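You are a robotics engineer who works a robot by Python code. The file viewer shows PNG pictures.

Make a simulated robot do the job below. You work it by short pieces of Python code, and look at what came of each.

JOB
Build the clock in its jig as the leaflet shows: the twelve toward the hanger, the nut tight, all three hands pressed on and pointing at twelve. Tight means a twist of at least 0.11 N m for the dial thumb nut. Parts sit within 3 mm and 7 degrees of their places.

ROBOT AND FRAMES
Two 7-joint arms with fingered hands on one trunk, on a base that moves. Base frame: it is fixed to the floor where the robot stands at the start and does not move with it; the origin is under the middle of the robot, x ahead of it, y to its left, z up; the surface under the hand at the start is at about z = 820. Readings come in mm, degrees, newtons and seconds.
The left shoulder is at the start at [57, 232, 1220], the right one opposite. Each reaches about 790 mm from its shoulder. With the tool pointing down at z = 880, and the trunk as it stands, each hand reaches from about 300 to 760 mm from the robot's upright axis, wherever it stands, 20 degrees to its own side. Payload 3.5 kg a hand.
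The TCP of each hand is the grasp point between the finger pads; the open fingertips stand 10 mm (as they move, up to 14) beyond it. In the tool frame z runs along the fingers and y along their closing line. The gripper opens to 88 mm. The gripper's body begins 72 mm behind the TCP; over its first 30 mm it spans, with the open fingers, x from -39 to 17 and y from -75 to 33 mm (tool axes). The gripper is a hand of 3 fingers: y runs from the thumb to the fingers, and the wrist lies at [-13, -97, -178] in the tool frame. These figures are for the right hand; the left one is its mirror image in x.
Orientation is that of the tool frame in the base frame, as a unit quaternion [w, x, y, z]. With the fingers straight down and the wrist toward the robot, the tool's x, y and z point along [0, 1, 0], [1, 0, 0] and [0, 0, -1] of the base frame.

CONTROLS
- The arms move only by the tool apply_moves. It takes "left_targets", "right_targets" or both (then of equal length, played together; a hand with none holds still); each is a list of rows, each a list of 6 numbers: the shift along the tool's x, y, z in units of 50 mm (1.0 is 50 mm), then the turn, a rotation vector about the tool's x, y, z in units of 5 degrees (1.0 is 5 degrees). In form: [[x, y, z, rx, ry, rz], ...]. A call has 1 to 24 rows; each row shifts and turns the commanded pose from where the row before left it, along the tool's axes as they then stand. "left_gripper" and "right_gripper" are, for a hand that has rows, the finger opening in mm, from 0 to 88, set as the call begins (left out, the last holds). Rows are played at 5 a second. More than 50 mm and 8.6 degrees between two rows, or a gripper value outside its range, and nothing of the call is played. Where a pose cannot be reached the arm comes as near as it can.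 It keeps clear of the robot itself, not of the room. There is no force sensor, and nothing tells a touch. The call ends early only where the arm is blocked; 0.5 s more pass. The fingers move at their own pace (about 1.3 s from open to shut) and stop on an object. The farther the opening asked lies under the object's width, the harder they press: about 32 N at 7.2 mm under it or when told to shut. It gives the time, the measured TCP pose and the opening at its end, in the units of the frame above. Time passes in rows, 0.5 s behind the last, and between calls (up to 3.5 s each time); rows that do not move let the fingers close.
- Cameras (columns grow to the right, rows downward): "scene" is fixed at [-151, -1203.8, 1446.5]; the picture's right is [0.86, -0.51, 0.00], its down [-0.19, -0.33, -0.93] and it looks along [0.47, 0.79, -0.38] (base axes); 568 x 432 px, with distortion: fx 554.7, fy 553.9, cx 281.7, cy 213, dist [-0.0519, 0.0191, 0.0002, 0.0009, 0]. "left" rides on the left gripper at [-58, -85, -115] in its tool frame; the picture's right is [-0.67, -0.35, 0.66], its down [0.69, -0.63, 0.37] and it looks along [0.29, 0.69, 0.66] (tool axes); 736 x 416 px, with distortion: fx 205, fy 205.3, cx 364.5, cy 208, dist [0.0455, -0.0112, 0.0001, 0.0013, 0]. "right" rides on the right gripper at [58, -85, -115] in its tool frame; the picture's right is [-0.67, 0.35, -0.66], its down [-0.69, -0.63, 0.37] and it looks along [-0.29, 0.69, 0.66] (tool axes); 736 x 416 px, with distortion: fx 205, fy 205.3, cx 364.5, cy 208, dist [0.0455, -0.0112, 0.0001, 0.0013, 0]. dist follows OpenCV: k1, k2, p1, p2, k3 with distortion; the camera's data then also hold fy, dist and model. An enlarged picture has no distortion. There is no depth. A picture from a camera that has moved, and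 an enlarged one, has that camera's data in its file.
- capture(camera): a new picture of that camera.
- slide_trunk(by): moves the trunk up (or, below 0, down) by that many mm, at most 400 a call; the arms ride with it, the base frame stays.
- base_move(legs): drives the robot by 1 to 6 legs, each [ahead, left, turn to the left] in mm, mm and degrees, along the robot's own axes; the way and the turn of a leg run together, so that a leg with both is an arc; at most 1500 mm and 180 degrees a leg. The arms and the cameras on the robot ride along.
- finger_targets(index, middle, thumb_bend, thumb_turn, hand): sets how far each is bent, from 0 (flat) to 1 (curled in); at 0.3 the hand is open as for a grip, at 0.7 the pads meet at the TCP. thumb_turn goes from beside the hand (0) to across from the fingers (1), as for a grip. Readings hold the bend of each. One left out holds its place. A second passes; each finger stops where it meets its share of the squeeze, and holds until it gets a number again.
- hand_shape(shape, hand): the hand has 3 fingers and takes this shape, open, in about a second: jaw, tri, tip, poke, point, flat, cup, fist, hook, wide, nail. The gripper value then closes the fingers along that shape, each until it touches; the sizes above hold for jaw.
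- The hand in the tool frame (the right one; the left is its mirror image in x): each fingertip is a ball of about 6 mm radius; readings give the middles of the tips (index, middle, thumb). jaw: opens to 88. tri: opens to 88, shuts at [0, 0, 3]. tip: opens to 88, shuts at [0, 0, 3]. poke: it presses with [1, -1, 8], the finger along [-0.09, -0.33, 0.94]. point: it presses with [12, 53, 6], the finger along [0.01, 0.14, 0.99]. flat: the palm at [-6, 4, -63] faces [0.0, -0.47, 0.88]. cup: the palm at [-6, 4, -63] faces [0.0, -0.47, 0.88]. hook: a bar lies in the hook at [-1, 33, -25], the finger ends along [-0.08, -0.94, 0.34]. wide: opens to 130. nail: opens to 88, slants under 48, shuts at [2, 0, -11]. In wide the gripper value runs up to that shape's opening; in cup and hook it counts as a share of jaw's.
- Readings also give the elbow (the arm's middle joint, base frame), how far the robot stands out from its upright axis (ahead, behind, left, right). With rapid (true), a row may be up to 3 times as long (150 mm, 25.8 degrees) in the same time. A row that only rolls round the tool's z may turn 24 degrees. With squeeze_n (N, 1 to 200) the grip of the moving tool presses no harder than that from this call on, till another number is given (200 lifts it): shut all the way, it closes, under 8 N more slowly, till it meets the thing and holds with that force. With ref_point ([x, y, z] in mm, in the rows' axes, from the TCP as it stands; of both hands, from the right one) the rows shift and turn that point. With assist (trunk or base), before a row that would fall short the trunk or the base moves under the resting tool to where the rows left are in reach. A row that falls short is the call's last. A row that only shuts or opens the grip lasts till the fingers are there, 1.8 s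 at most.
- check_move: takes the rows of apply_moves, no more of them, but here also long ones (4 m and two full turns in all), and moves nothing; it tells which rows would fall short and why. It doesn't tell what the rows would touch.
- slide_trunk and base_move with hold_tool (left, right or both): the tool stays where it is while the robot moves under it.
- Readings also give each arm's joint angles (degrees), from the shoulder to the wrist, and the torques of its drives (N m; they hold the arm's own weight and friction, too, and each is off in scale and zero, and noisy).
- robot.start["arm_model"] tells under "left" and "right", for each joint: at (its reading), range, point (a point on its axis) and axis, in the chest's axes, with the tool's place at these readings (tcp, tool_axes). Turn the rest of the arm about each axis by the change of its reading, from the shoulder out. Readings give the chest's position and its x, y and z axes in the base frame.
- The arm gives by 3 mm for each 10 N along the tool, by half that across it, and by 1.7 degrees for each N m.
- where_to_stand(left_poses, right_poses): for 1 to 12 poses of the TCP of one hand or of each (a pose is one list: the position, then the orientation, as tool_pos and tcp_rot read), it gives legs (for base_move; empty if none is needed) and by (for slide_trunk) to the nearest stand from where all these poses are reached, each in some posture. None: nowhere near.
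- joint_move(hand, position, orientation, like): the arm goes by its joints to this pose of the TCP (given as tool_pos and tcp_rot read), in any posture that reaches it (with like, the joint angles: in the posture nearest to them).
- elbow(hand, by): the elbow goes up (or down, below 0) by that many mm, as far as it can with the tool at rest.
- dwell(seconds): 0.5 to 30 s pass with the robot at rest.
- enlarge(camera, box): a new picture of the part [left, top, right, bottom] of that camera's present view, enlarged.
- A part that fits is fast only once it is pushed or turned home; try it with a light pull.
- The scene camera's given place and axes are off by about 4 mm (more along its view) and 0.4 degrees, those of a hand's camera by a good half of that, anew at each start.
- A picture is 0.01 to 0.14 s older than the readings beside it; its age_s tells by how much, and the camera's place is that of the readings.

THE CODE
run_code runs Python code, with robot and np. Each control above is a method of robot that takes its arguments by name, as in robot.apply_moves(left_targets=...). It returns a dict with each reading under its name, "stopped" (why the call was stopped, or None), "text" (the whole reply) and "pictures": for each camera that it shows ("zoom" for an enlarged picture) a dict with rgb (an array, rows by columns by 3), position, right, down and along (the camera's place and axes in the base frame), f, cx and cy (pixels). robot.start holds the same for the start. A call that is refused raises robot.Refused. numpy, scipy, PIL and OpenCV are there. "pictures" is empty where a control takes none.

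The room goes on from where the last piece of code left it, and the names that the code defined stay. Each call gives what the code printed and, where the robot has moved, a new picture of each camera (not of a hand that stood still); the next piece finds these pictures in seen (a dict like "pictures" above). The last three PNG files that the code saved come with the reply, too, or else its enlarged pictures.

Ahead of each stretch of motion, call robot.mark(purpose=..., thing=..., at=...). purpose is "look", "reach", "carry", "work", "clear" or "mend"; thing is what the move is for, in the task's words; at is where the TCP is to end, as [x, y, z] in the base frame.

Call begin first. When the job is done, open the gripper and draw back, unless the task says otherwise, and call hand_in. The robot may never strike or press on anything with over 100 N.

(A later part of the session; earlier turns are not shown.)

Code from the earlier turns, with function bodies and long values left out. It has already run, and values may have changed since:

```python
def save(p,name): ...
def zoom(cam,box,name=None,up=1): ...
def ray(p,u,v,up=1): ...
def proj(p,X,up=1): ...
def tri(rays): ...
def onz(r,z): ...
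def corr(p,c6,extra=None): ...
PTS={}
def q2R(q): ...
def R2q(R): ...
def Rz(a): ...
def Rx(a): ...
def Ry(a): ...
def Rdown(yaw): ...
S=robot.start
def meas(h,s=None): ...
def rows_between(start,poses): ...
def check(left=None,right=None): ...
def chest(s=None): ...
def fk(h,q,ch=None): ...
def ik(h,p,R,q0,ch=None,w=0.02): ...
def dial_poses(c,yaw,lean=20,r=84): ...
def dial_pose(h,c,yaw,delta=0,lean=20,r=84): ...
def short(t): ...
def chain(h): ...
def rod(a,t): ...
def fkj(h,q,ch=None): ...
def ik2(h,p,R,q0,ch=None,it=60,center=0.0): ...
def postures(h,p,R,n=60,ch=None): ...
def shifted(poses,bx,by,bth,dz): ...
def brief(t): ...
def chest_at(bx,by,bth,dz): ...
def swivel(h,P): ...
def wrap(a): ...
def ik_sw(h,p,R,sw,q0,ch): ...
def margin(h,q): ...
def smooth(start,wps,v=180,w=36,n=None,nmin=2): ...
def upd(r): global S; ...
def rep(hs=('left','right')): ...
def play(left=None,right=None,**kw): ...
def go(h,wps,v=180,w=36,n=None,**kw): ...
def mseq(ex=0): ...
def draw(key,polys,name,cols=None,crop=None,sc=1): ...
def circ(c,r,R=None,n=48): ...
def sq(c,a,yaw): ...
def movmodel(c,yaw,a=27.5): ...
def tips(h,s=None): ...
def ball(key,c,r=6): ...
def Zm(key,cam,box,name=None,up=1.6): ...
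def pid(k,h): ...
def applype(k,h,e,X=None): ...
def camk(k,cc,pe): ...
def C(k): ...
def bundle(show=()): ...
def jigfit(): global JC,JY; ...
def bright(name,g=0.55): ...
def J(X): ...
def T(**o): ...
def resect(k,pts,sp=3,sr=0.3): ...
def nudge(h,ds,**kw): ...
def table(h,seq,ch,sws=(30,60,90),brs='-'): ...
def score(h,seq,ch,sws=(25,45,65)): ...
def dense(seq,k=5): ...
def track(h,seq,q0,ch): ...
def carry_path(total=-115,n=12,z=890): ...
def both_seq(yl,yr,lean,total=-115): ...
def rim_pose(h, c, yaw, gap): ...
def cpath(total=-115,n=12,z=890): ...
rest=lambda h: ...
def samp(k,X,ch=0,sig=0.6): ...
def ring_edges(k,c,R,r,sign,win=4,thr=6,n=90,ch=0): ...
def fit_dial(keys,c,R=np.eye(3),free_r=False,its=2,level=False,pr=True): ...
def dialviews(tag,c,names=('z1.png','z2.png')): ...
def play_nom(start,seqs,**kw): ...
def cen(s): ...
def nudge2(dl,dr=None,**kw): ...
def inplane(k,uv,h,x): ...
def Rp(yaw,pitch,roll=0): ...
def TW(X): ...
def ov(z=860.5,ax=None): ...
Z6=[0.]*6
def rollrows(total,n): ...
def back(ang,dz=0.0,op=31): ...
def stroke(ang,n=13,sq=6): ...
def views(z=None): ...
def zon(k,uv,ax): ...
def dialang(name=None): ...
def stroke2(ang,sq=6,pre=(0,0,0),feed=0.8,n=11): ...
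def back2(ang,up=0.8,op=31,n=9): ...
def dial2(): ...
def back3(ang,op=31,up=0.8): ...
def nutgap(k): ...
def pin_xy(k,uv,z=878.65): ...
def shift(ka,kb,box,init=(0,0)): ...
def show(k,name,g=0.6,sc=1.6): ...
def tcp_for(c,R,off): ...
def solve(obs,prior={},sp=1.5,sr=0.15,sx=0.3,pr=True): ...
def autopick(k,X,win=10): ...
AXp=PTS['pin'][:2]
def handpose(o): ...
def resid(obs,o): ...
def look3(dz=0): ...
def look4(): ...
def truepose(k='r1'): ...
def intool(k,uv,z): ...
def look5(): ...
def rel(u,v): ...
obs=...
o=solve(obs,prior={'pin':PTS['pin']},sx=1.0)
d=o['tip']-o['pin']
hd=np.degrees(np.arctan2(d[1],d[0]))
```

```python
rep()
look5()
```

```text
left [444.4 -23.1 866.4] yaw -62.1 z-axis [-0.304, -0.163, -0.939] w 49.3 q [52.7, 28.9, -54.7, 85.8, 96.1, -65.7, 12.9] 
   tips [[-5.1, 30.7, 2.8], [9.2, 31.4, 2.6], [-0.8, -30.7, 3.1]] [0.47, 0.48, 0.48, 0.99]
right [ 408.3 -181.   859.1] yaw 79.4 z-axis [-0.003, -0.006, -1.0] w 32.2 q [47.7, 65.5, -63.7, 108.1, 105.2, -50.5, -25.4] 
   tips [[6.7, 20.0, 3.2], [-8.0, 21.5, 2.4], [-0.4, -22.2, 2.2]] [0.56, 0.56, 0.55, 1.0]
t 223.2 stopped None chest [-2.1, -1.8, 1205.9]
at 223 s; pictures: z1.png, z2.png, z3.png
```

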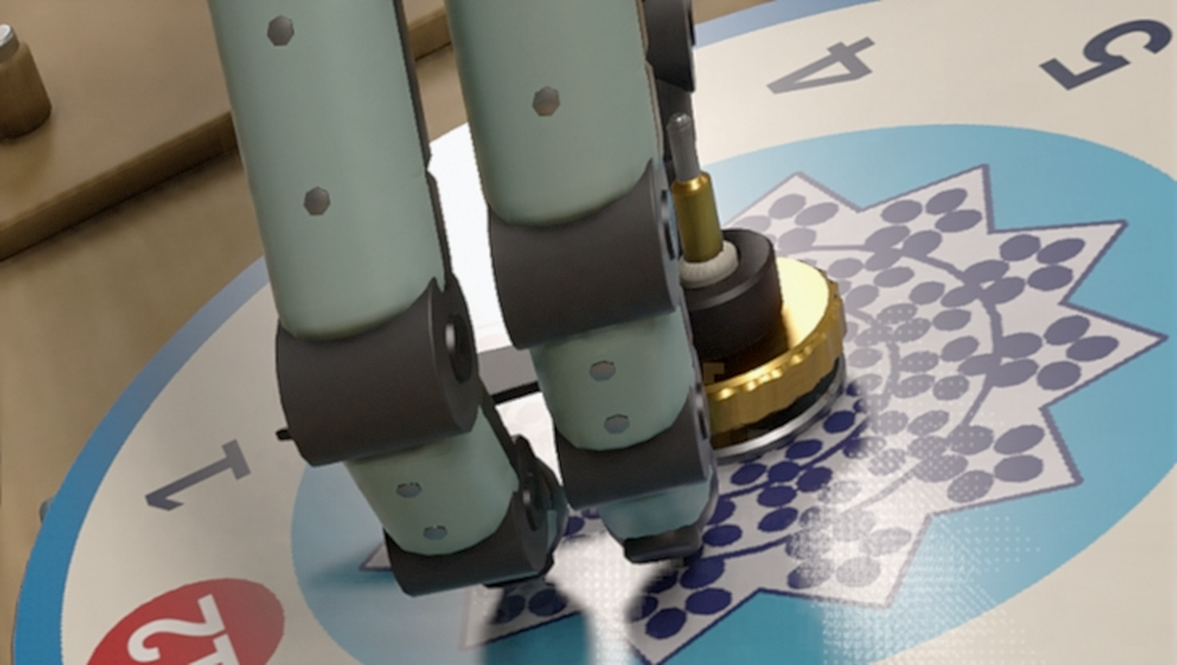

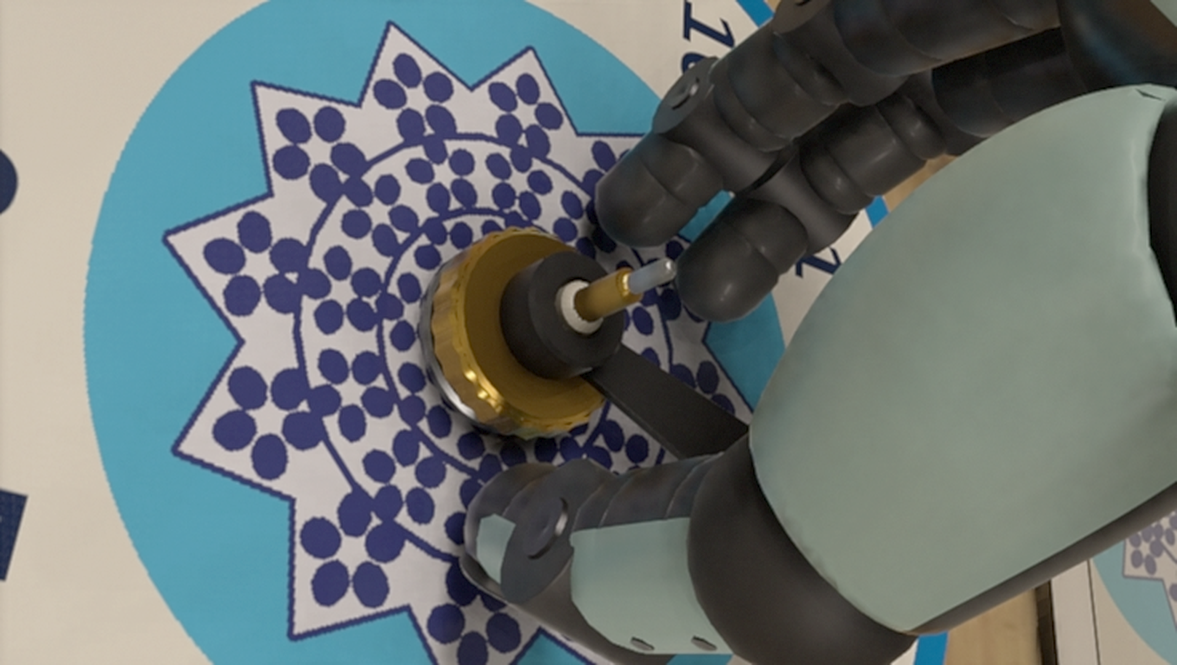

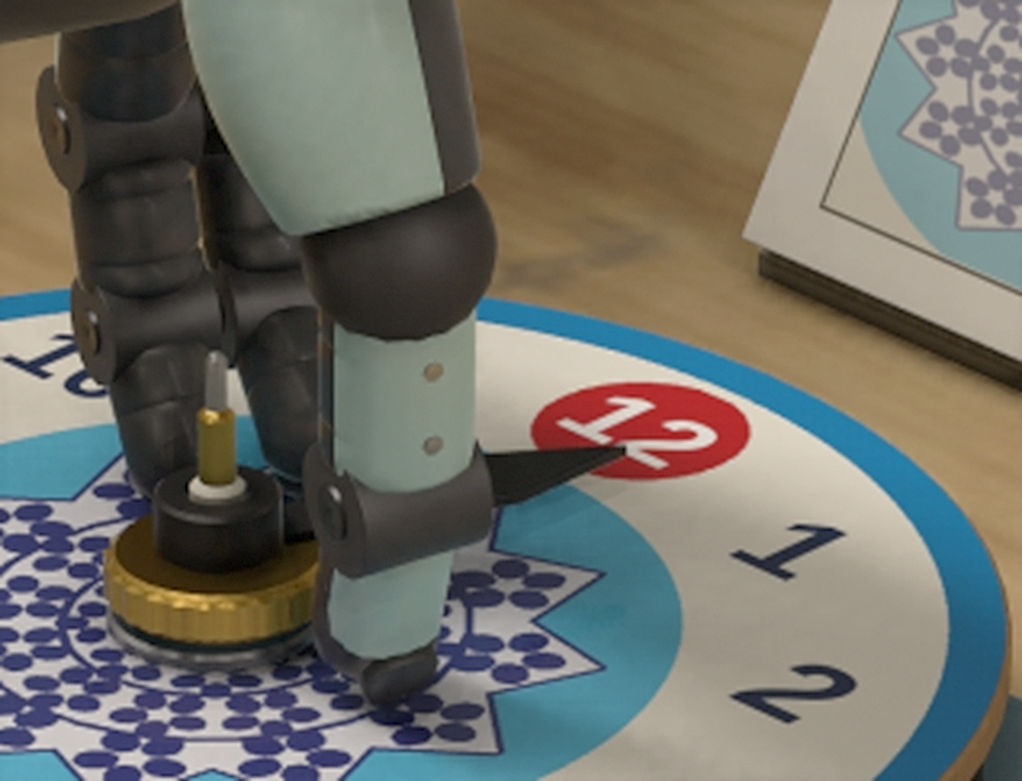

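```python
print({k:np.round(v,1).tolist() for k,v in PTS.items()})
Zm('r2','right',[220,110,460,350],'z1.png'); bright('z1.png',0.7)
```

```text
{'screwFR': [480.0, -230.3, 828.4], 'screwFL': [447.7, -100.5, 828.4], 'screwNL': [318.0, -132.8, 828.4], 'screwNR': [350.1, -262.5, 828.4], 'postFR': [459.1, -218.2, 843.3], 'postFL': [435.3, -121.2, 843.4], 'postNL': [338.6, -144.9, 843.4], 'postNR': [362.3, -242.1, 843.5], 'peg1': [502.5, -351.6, 840.5], 'peg2': [442.0, -417.9, 840.4], 'peg3': [455.2, -471.3, 840.4], 'nut': [418.8, -374.1, 833.1], 'hourhub': [459.8, -369.2, 832.4], 'hourtip': [499.5, -392.2, 826.7], 'minhub': [534.4, -444.8, 833.7], 'mintip': [470.7, -456.0, 843.0], 'sectip': [534.9, -508.2, 838.7], 'sechub': [468.5, -524.3, 845.3], 'washer': [463.1, -494.3, 828.0], 'trayNL': [399.2, -346.6, 824.7], 'dialc': [421.6, 143.5, 842.0], 'dial12': [383.6, 190.6, 841.9], 'dial8': [399.7, 87.0, 842.0], 'dial9': [374.3, 105.5, 842.0], 'dial6': [459.7, 96.7, 842.0], 'dial2': [443.6, 199.8, 841.9], 'mQ': [642.3, 60.8, 836.4], 'mZ': [626.6, 48.3, 836.4], 'sb5': [400.5, -181.0, 861.2], 'Z5': [386.7, -195.5, 861.9], 'pin': [399.0, -182.0, 878.4], 'sbase': [398.4, -181.8, 844.8], 'Qj': [379.3, -175.3, 843.7], 'Zj': [384.3, -195.0, 844.0], 'railL_near': [469.1, -396.2, 837.7], 'railL_far': [473.9, -395.5, 837.4], 'railR_near': [502.5, -531.0, 837.5], 'railL_nb': [469.0, -396.5, 826.7], 'trayFL': [527.9, -313.4, 826.2], 'corner': [399.4, -346.5, 824.9]}
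at 223 s; pictures: z1.png
```

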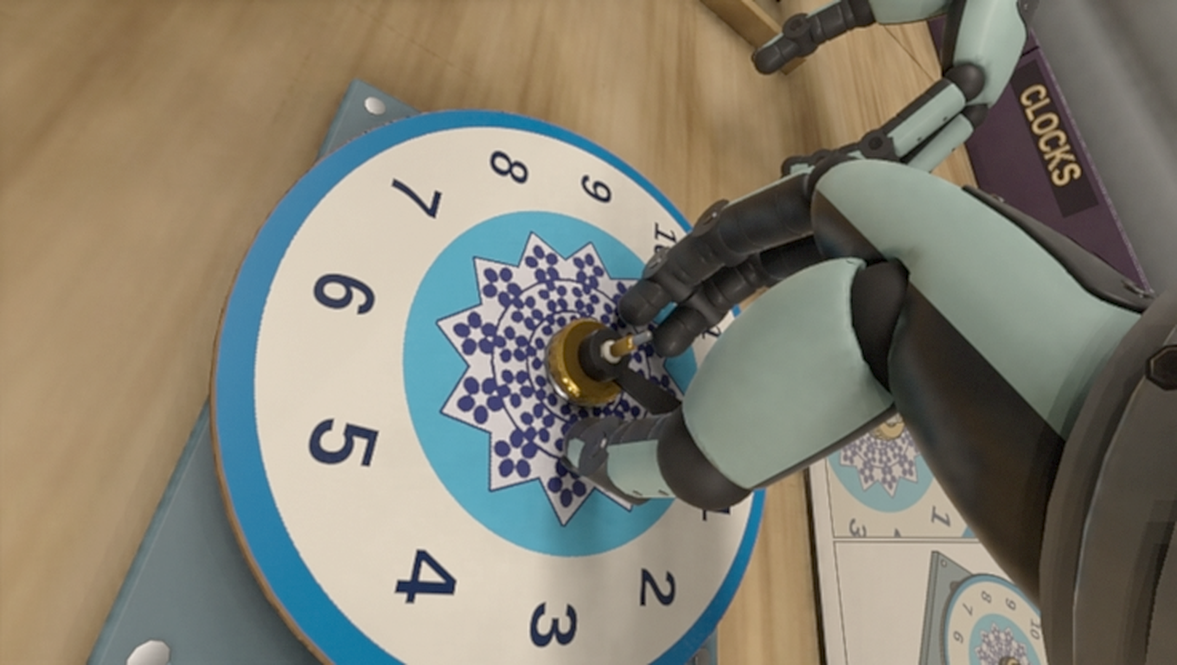

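```python
A=np.array([398.3,-181.1,0.])
def blade(th,z=857.7,L=46.0,w0=2.2,w1=4.0,r1=28.,A=A):
    e=Rz(th)[:,0]; t=Rz(th)[:,1]
    return np.array([A+e*r+t*w+[0,0,z] for r,w in [(5.5,w0),(r1,w1),(L,0),(r1,-w1),(5.5,-w0)]])
tp=tips('right'); print(tp)
for k,n in (('r1','z2.png'),('s2','z3.png'),('l2','z1.png')):
    draw(k,[ball(k,c) for c in tp]+[blade(-4),circ(A+[0,0,862.9],5.85),circ(A+[0,0,856.3],11),A+[0,0,878.4]],n); bright(n,0.7)
```

```text
[[ 405.37 -160.13  855.79]
 [ 420.1  -161.34  856.56]
 [ 404.62 -202.91  857.04]]
at 223 s; pictures: z2.png, z3.png, z1.png
```

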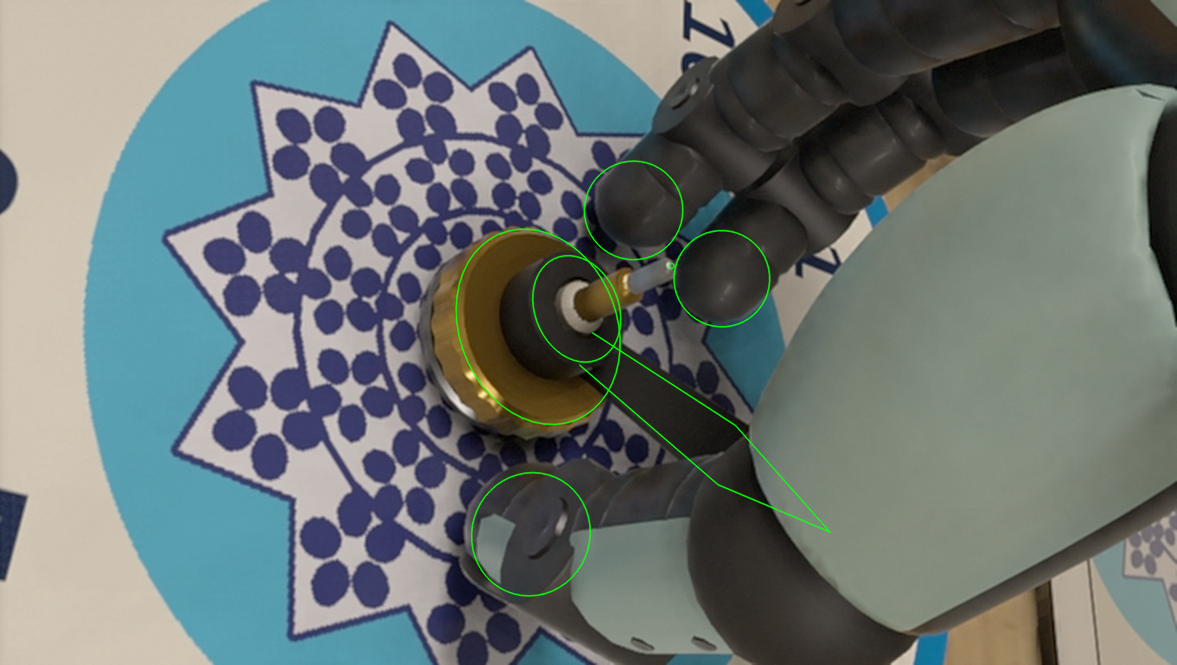

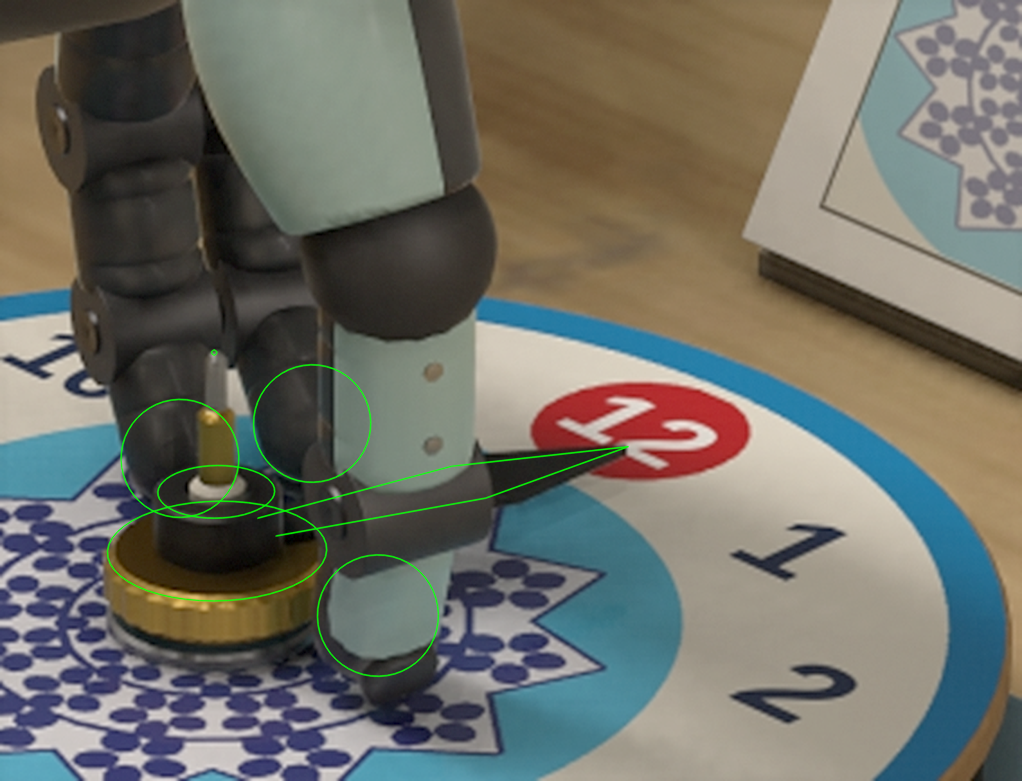

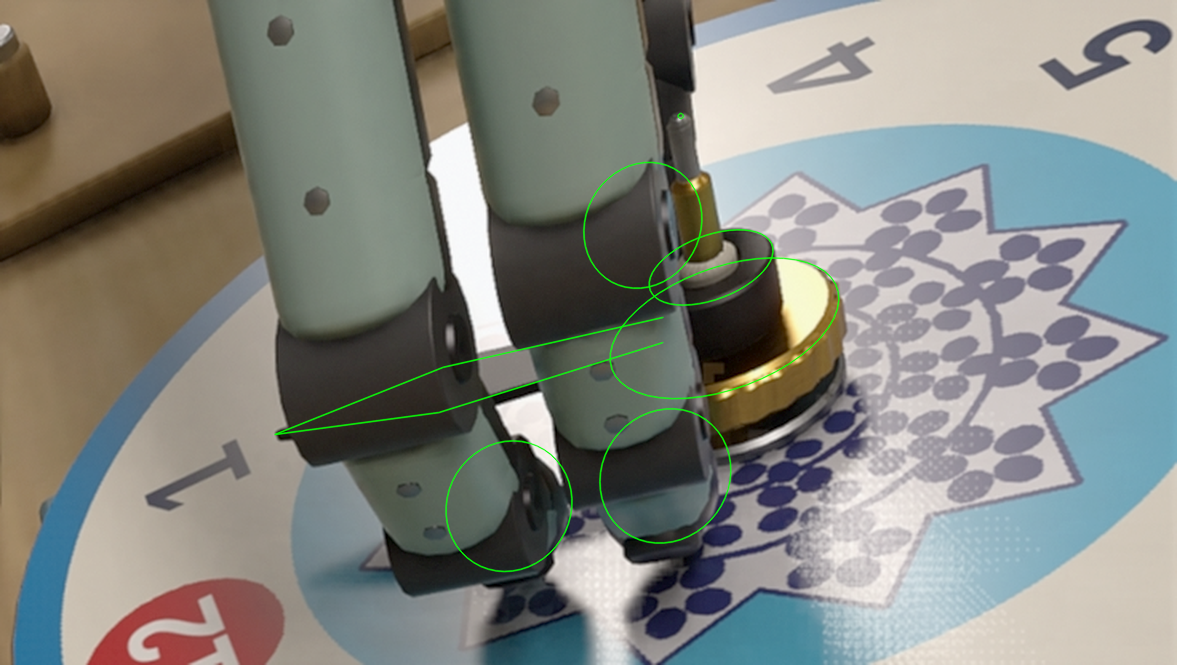

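```python
p,R=meas('right'); tp=tips('right')
tgt=np.array([422.6,-192.1,857.6]); d=tgt-tp[2]
robot.mark(purpose='work',thing='hour hand',at=list(map(float,p+d)))
go('right',[(p+d+[-2,-4.5,0],R),(p+d,R)],n=6)
rep(['right']); print(tips('right'))
def look6():
    Zm('r1','right',[270,170,400,300],'z2.png'); Zm('s2','scene',[248,238,292,270],'z3.png',up=1.8); Zm('l2','left',[380,92,448,150],'z1.png')
    for n in ('z1.png','z2.png','z3.png'): bright(n,0.7)
look6()
```

```text
right [ 425.2 -170.9  859.6] yaw 79.4 z-axis [-0.003, -0.006, -1.0] w 32.4 q [49.8, 62.4, -63.9, 104.3, 106.2, -52.0, -25.4] 
   tips [[6.7, 20.0, 3.2], [-8.0, 21.5, 2.4], [-0.4, -22.2, 2.2]] [0.56, 0.56, 0.54, 1.0]
t 224.8 stopped None chest [-2.0, -1.8, 1205.9]
[[ 422.27 -150.03  856.29]
 [ 437.   -151.24  857.06]
 [ 421.52 -192.81  857.54]]
at 225 s; pictures: scene, right, z1.png, z2.png, z3.png
```

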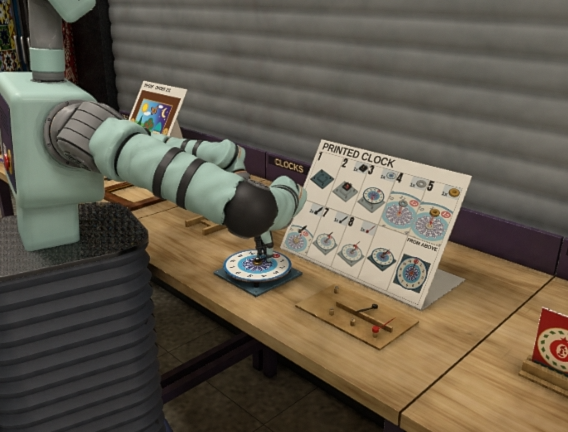

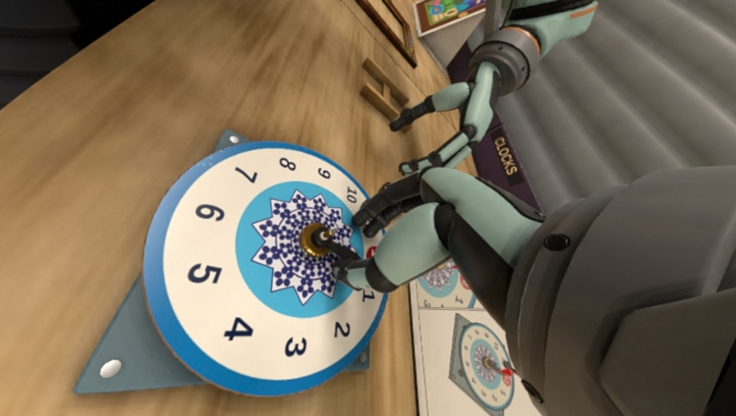

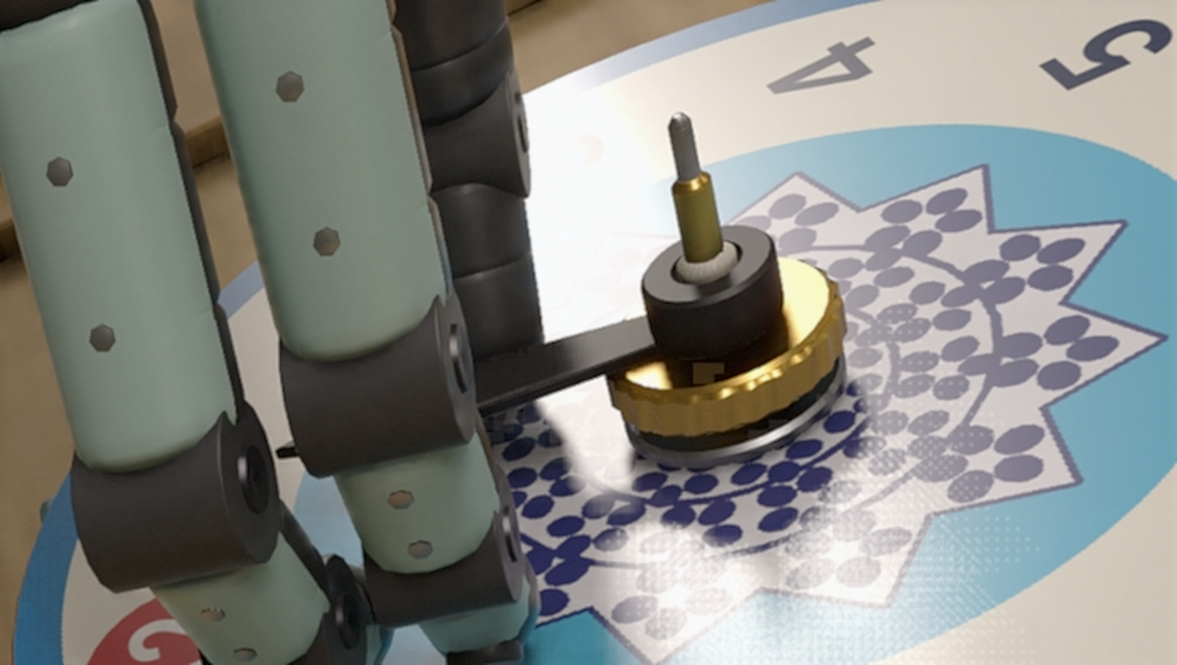

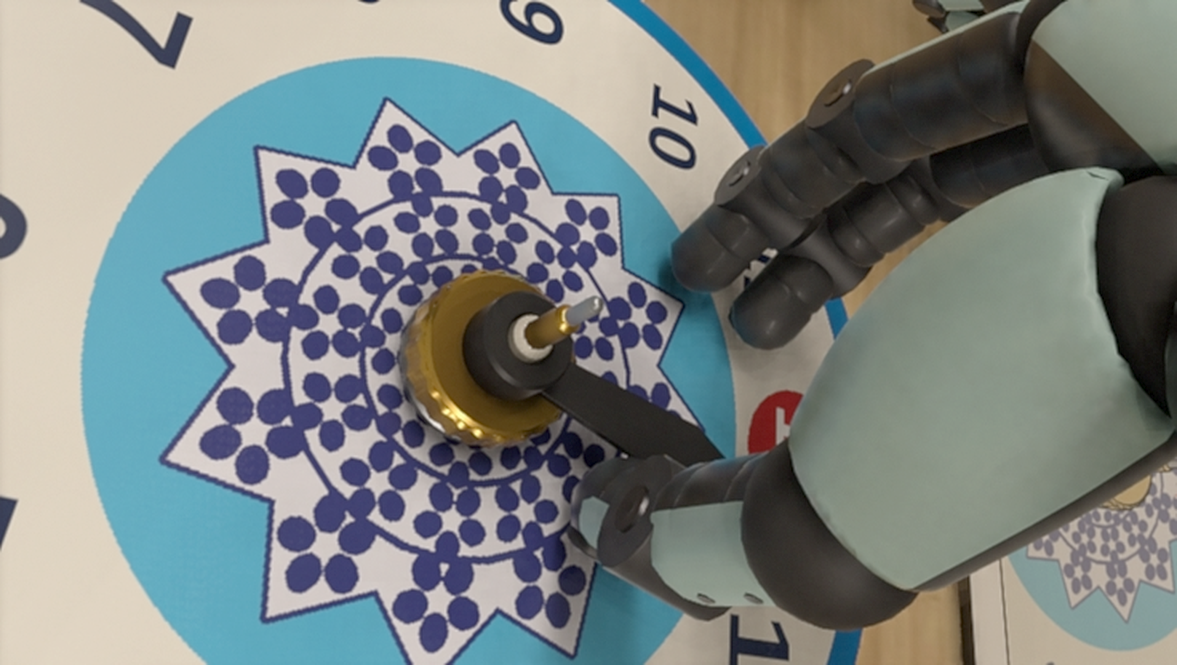

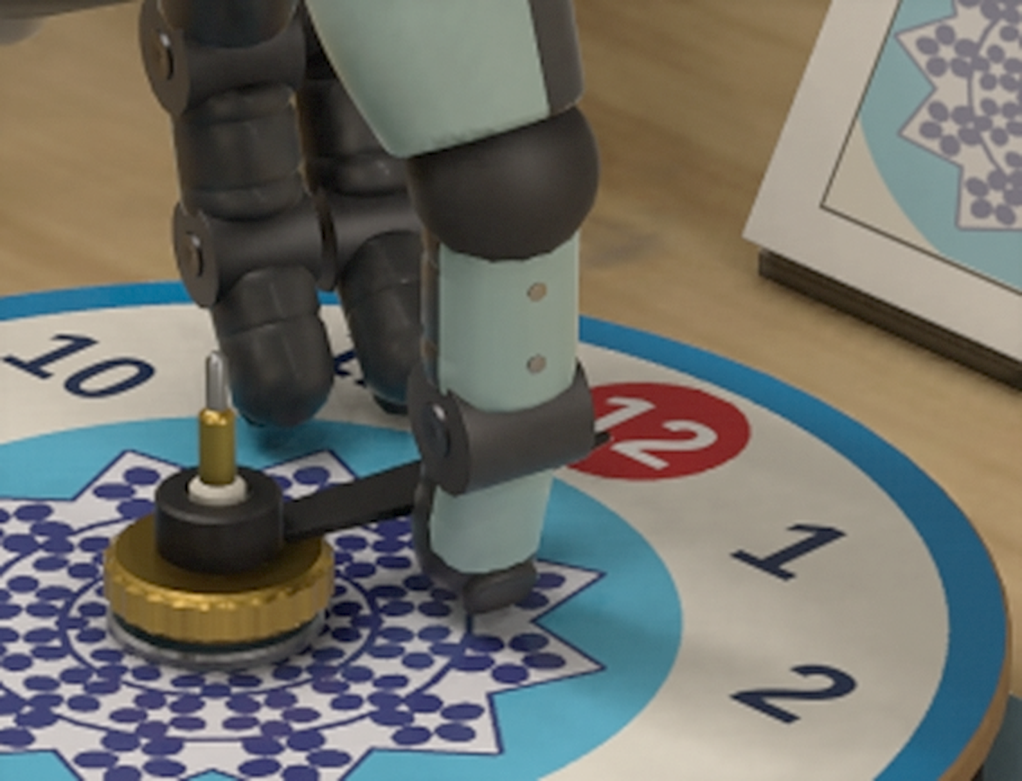

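```python
o=solve({'pin':{'s2':(216,354),'l2':(680,117),'r1':(592,303)},'tip':{'s2':(609,436),'l2':(278,452)}})
print(np.degrees(np.arctan2(*(o['tip']-o['pin'])[1::-1])), o['tip']-o['pin'])
print(truepose())
```

```text
('left', 444.3, -23.0, 866.5) [ 0.5  -0.14  0.32 -0.01  0.    0.01]
('right', 425.2, -170.9, 859.6) [ 2.03 -0.83  0.38  0.    0.01  0.01]
{'pin': array([ 398.67, -180.79,  877.95]), 'tip': array([ 444.14, -180.59,  857.26])} rms 0.34 max 1.4
0.25928612556852665 [ 45.47   0.21 -20.68]
(array([ 426.33, -170.96,  860.68]), array([[-0.98,  0.18, -0.  ],
       [ 0.18,  0.98, -0.01],
       [ 0.  , -0.01, -1.  ]]))
at 225 s; pictures: none, as the robot has not moved
```

```python
A=np.array([398.5,-181.0,0.])
def about(p,R,deg,c=None):
    c=A if c is None else c
    return c+Rz(deg)@(p-c),Rz(deg)@R
p,R=meas('right')
wps=[about(p,R,a) for a in (3,6.5,10,12.7,14.3)]
robot.mark(purpose='work',thing='hour hand',at=list(map(float,wps[-1][0])))
play(right=wps); rep(['right']); look6()
```

```text
right [ 422.5 -165.   859.1] yaw 93.7 z-axis [0.0, -0.002, -1.0] w 32.4 q [51.2, 58.9, -63.0, 99.2, 117.7, -62.1, -40.7] 
   tips [[6.7, 20.0, 3.2], [-8.0, 21.5, 2.4], [-0.4, -22.2, 2.2]] [0.56, 0.56, 0.54, 1.0]
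t 226.3 stopped None chest [-1.9, -1.7, 1205.9]
at 226 s; pictures: scene, right, z1.png, z2.png, z3.png
```

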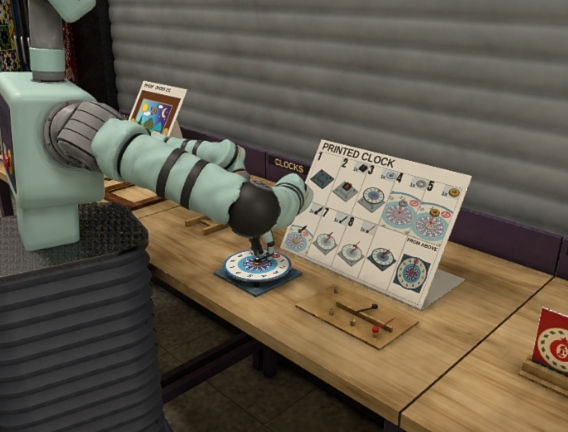

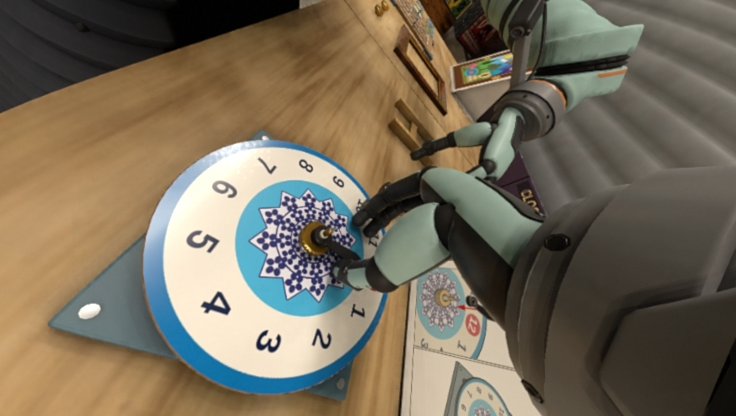

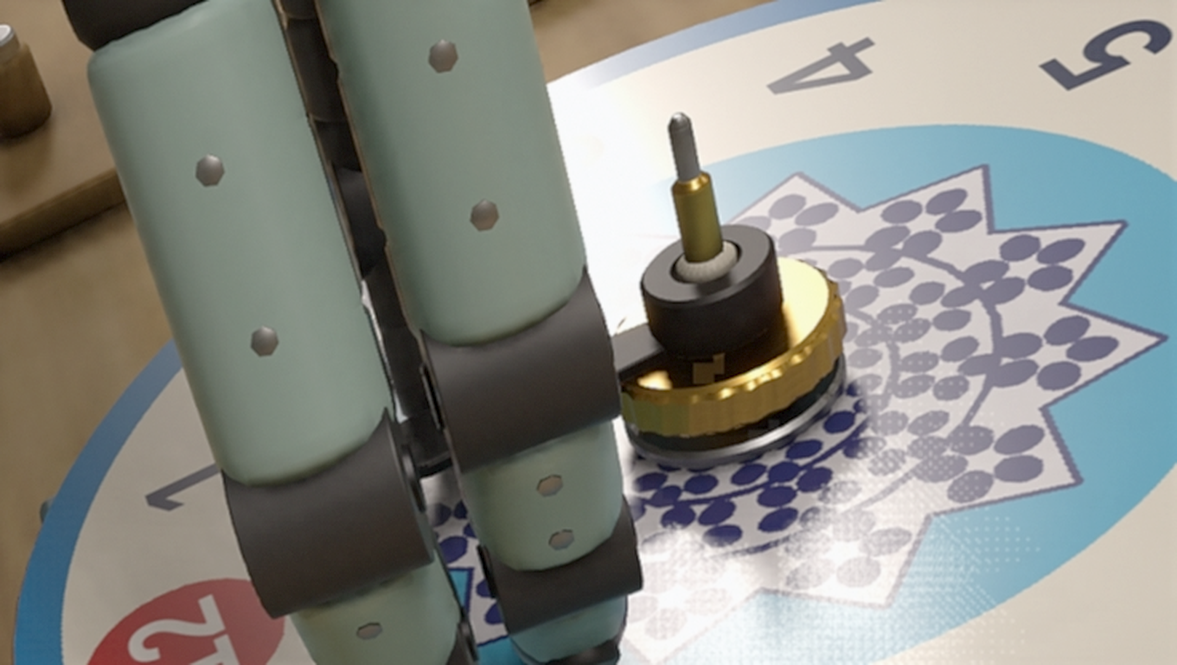

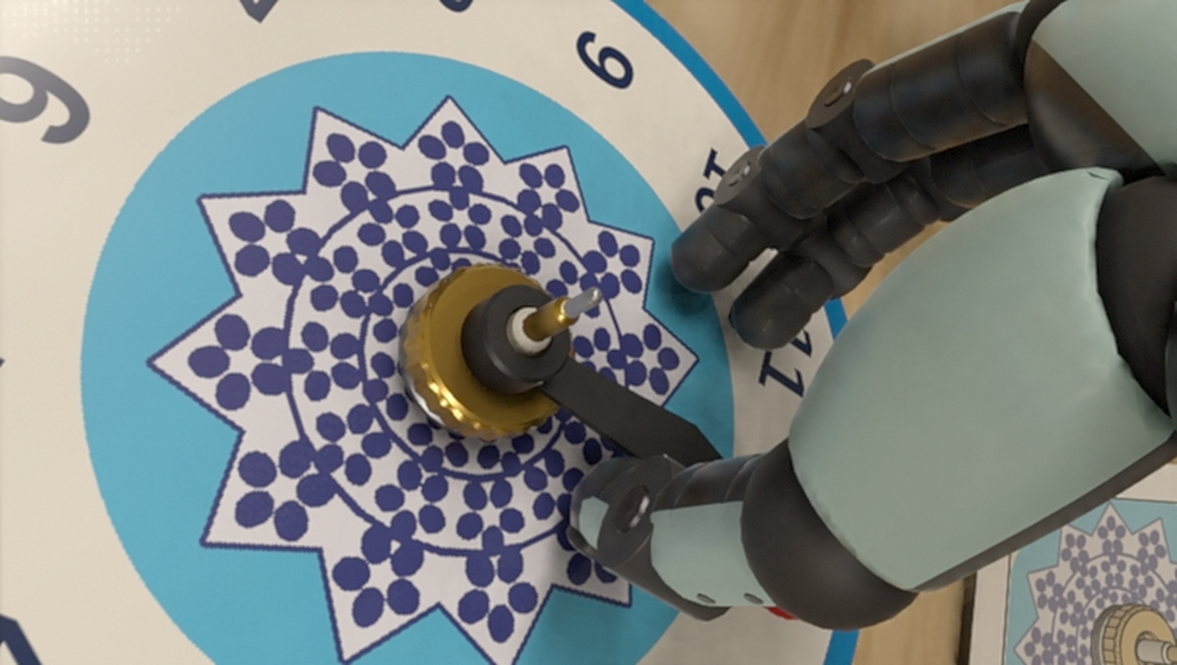

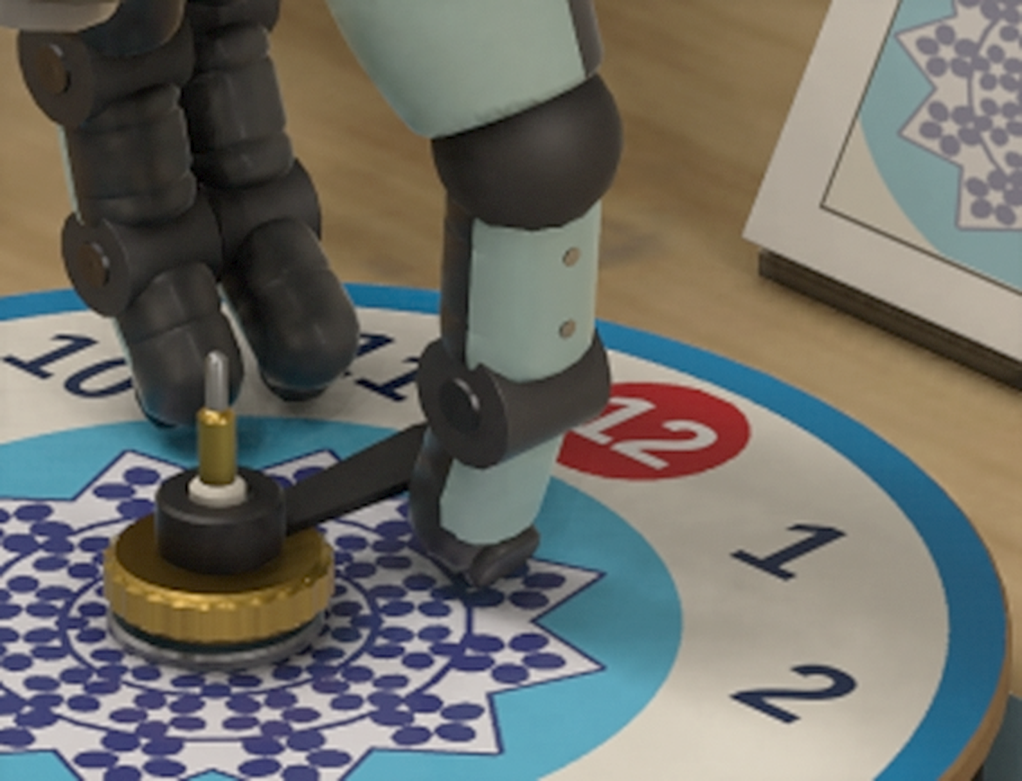

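```python
p,R=meas('right'); Rg=Rp(103,0)
pg=A+[0,0,866.8]-Rg@np.array([-0.6,1.3,0])
robot.mark(purpose='mend',thing='hour hand',at=list(map(float,pg)))
go('right',[(p+[-2,-6,3],R),(pg+[6,2,0.5],Rp(101,0)),(pg,Rg)],v=70,n=6)
nudge('right',[[0,0,0]],grip=18)
rep(['right']); print(tips('right')); look5()
```

```text
right [ 399.8 -180.2  869.5] yaw 102.7 z-axis [0.0, -0.002, -1.0] w 15.4 q [50.2, 62.0, -62.0, 102.2, 123.6, -68.3, -47.8] 
   tips [[8.0, 15.7, 4.1], [-8.2, 13.8, 3.0], [-0.3, -18.4, 3.4]] [0.61, 0.63, 0.65, 1.0]
t 229.4 stopped None chest [-2.1, -1.6, 1205.8]
[[ 388.53 -166.66  865.37]
 [ 404.75 -164.94  866.47]
 [ 404.15 -198.09  866.14]]
at 229 s; pictures: scene, right, z1.png, z2.png, z3.png
```

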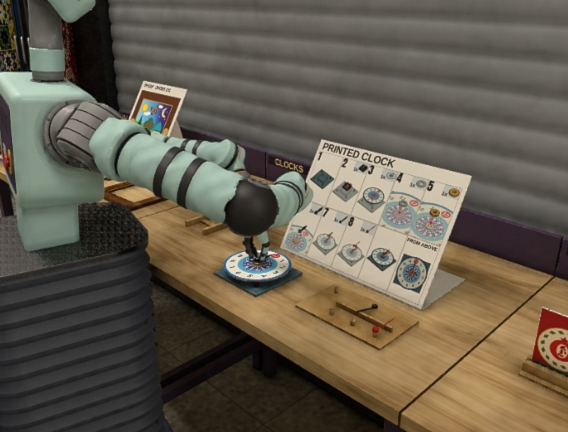

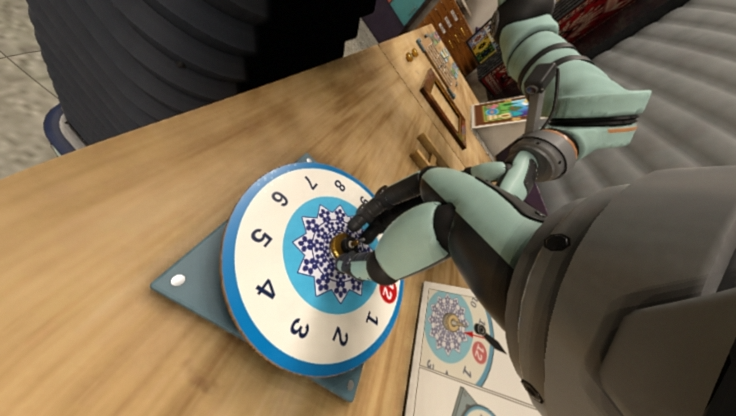

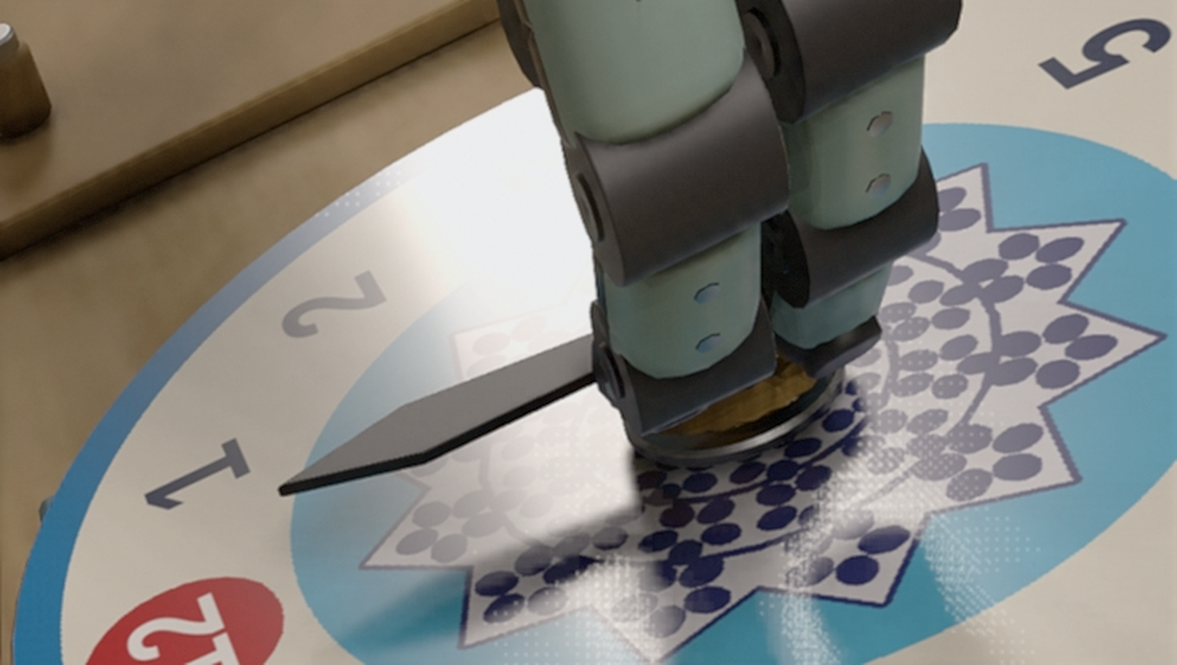

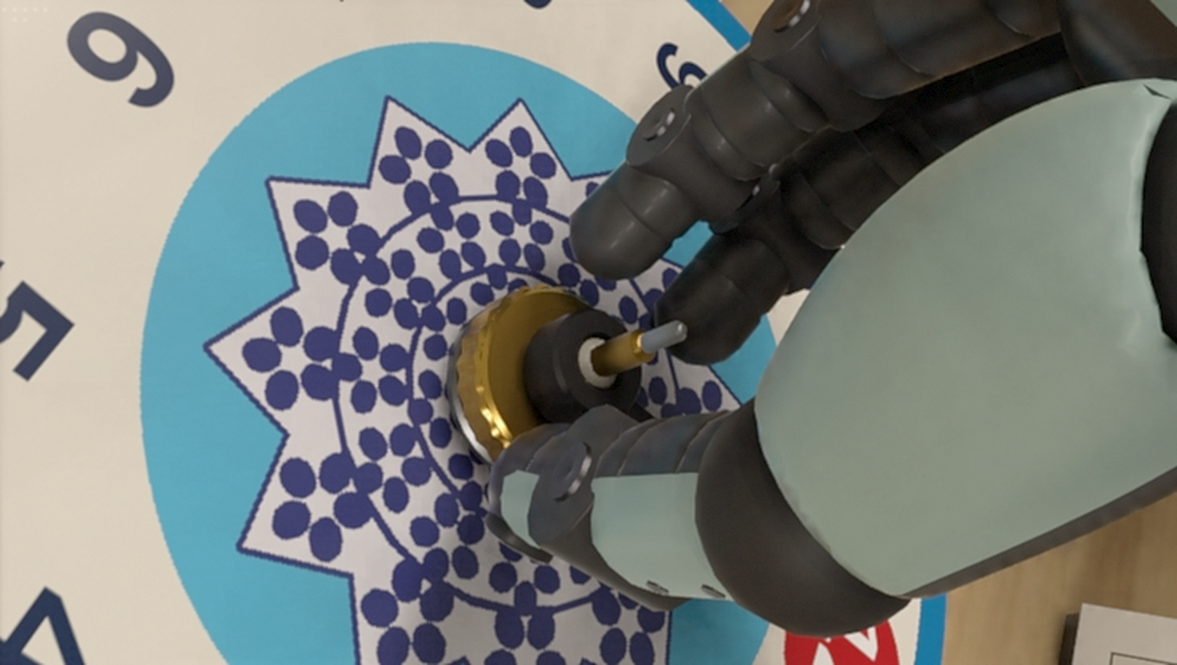

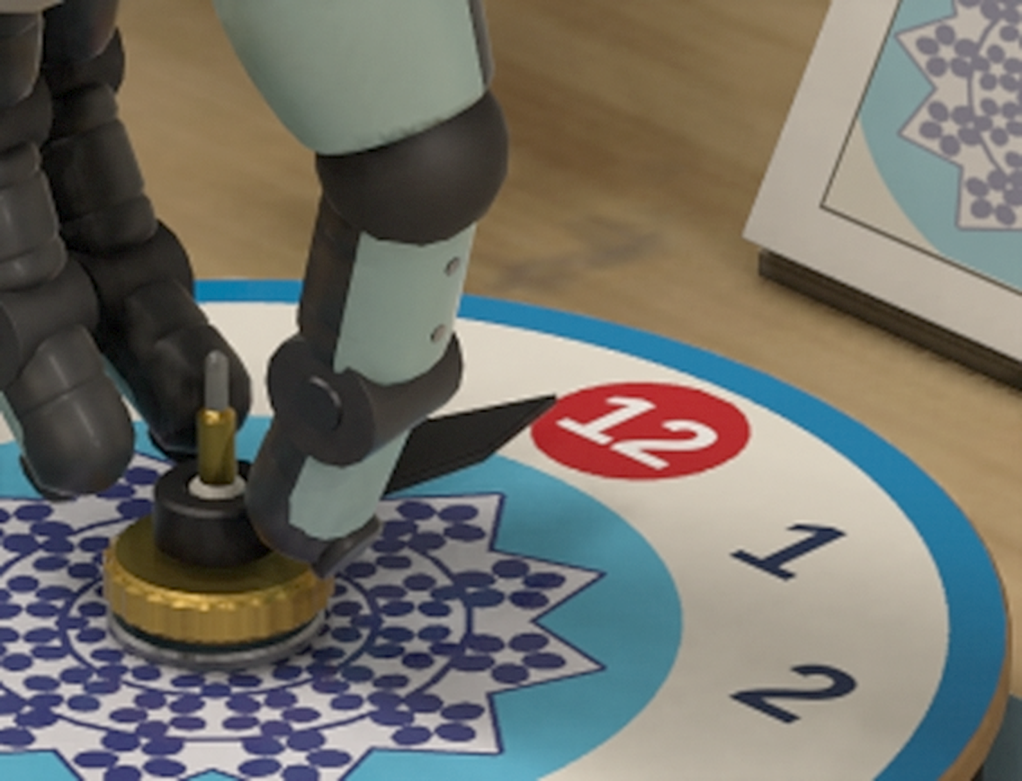

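```python
o=solve({'pin':{'s2':(216,354),'l2':(680,117),'r1':(680,330)},'tip':{'s2':(555,397),'l2':(281,487)},'cR':{'s2':(494,451),'l2':(404,404)}},prior={'pin':np.array([398.5,-181,878.2])})
print(np.degrees(np.arctan2(*(o['tip']-o['pin'])[1::-1])), o['tip']-o['pin'])
pt,Rt=truepose(); print(pt, [np.round(pt+Rt@np.array(t),1) for t in S['right_fingertips']])
Zm('s3','scene',[250,252,266,264],'z3.png',up=1.8); Zm('r3','right',[330,225,370,265],'z2.png'); bright('z2.png',0.55); bright('z3.png',0.6)
```

```text
('left', 444.3, -22.9, 866.3) [ 0.42 -0.58  0.61 -0.03  0.01  0.03]
('right', 399.8, -180.2, 869.5) [-0.41 -0.45 -0.55  0.   -0.    0.  ]
{'pin': array([ 398.59, -181.04,  878.14]), 'tip': array([ 442.86, -172.18,  858.61]), 'cR': array([ 430.39, -180.55,  858.83])} rms 0.55 max 1.4
11.314990543775204 [ 44.28   8.86 -19.53]
[ 399.74 -180.78  868.26] [array([ 388.5, -167.2,  864.1]), array([ 404.7, -165.5,  865.2]), array([ 404.1, -198.7,  864.9])]
at 229 s; pictures: z2.png, z3.png
```

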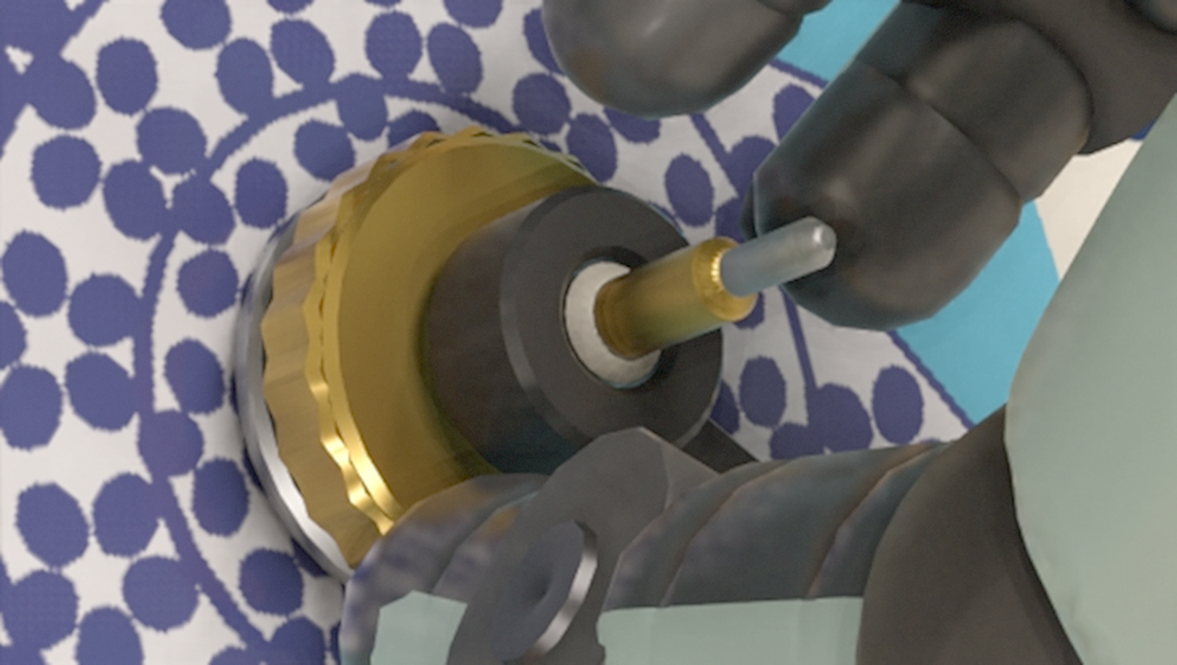

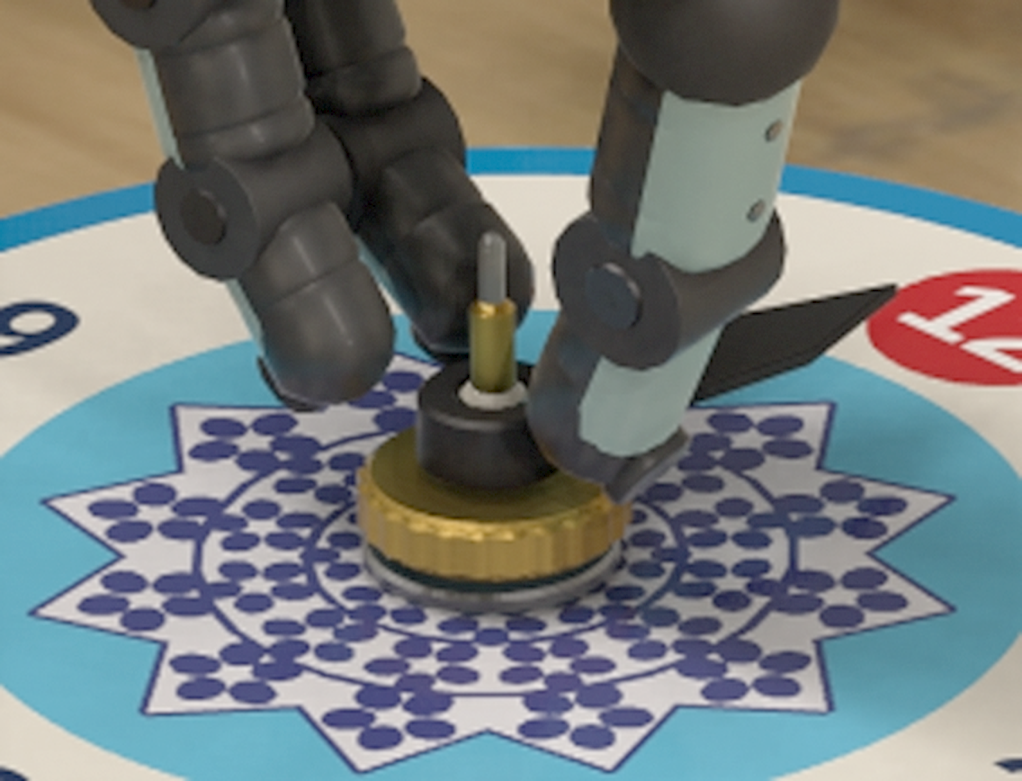

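```python
Zm('s3','scene',[258,250,274,262],'z3.png',up=1.8); Zm('l3','left',[392,115,420,140],'z1.png'); bright('z1.png',0.6); bright('z3.png',0.6)
dial2()
```

```text
dial [(15.25, 10.9)] [(14.72, 10.8)] centre in tool [ 0.51  0.84 22.53] tilt [ 0.   -0.13]
at 229 s; pictures: z1.png, z3.png
```

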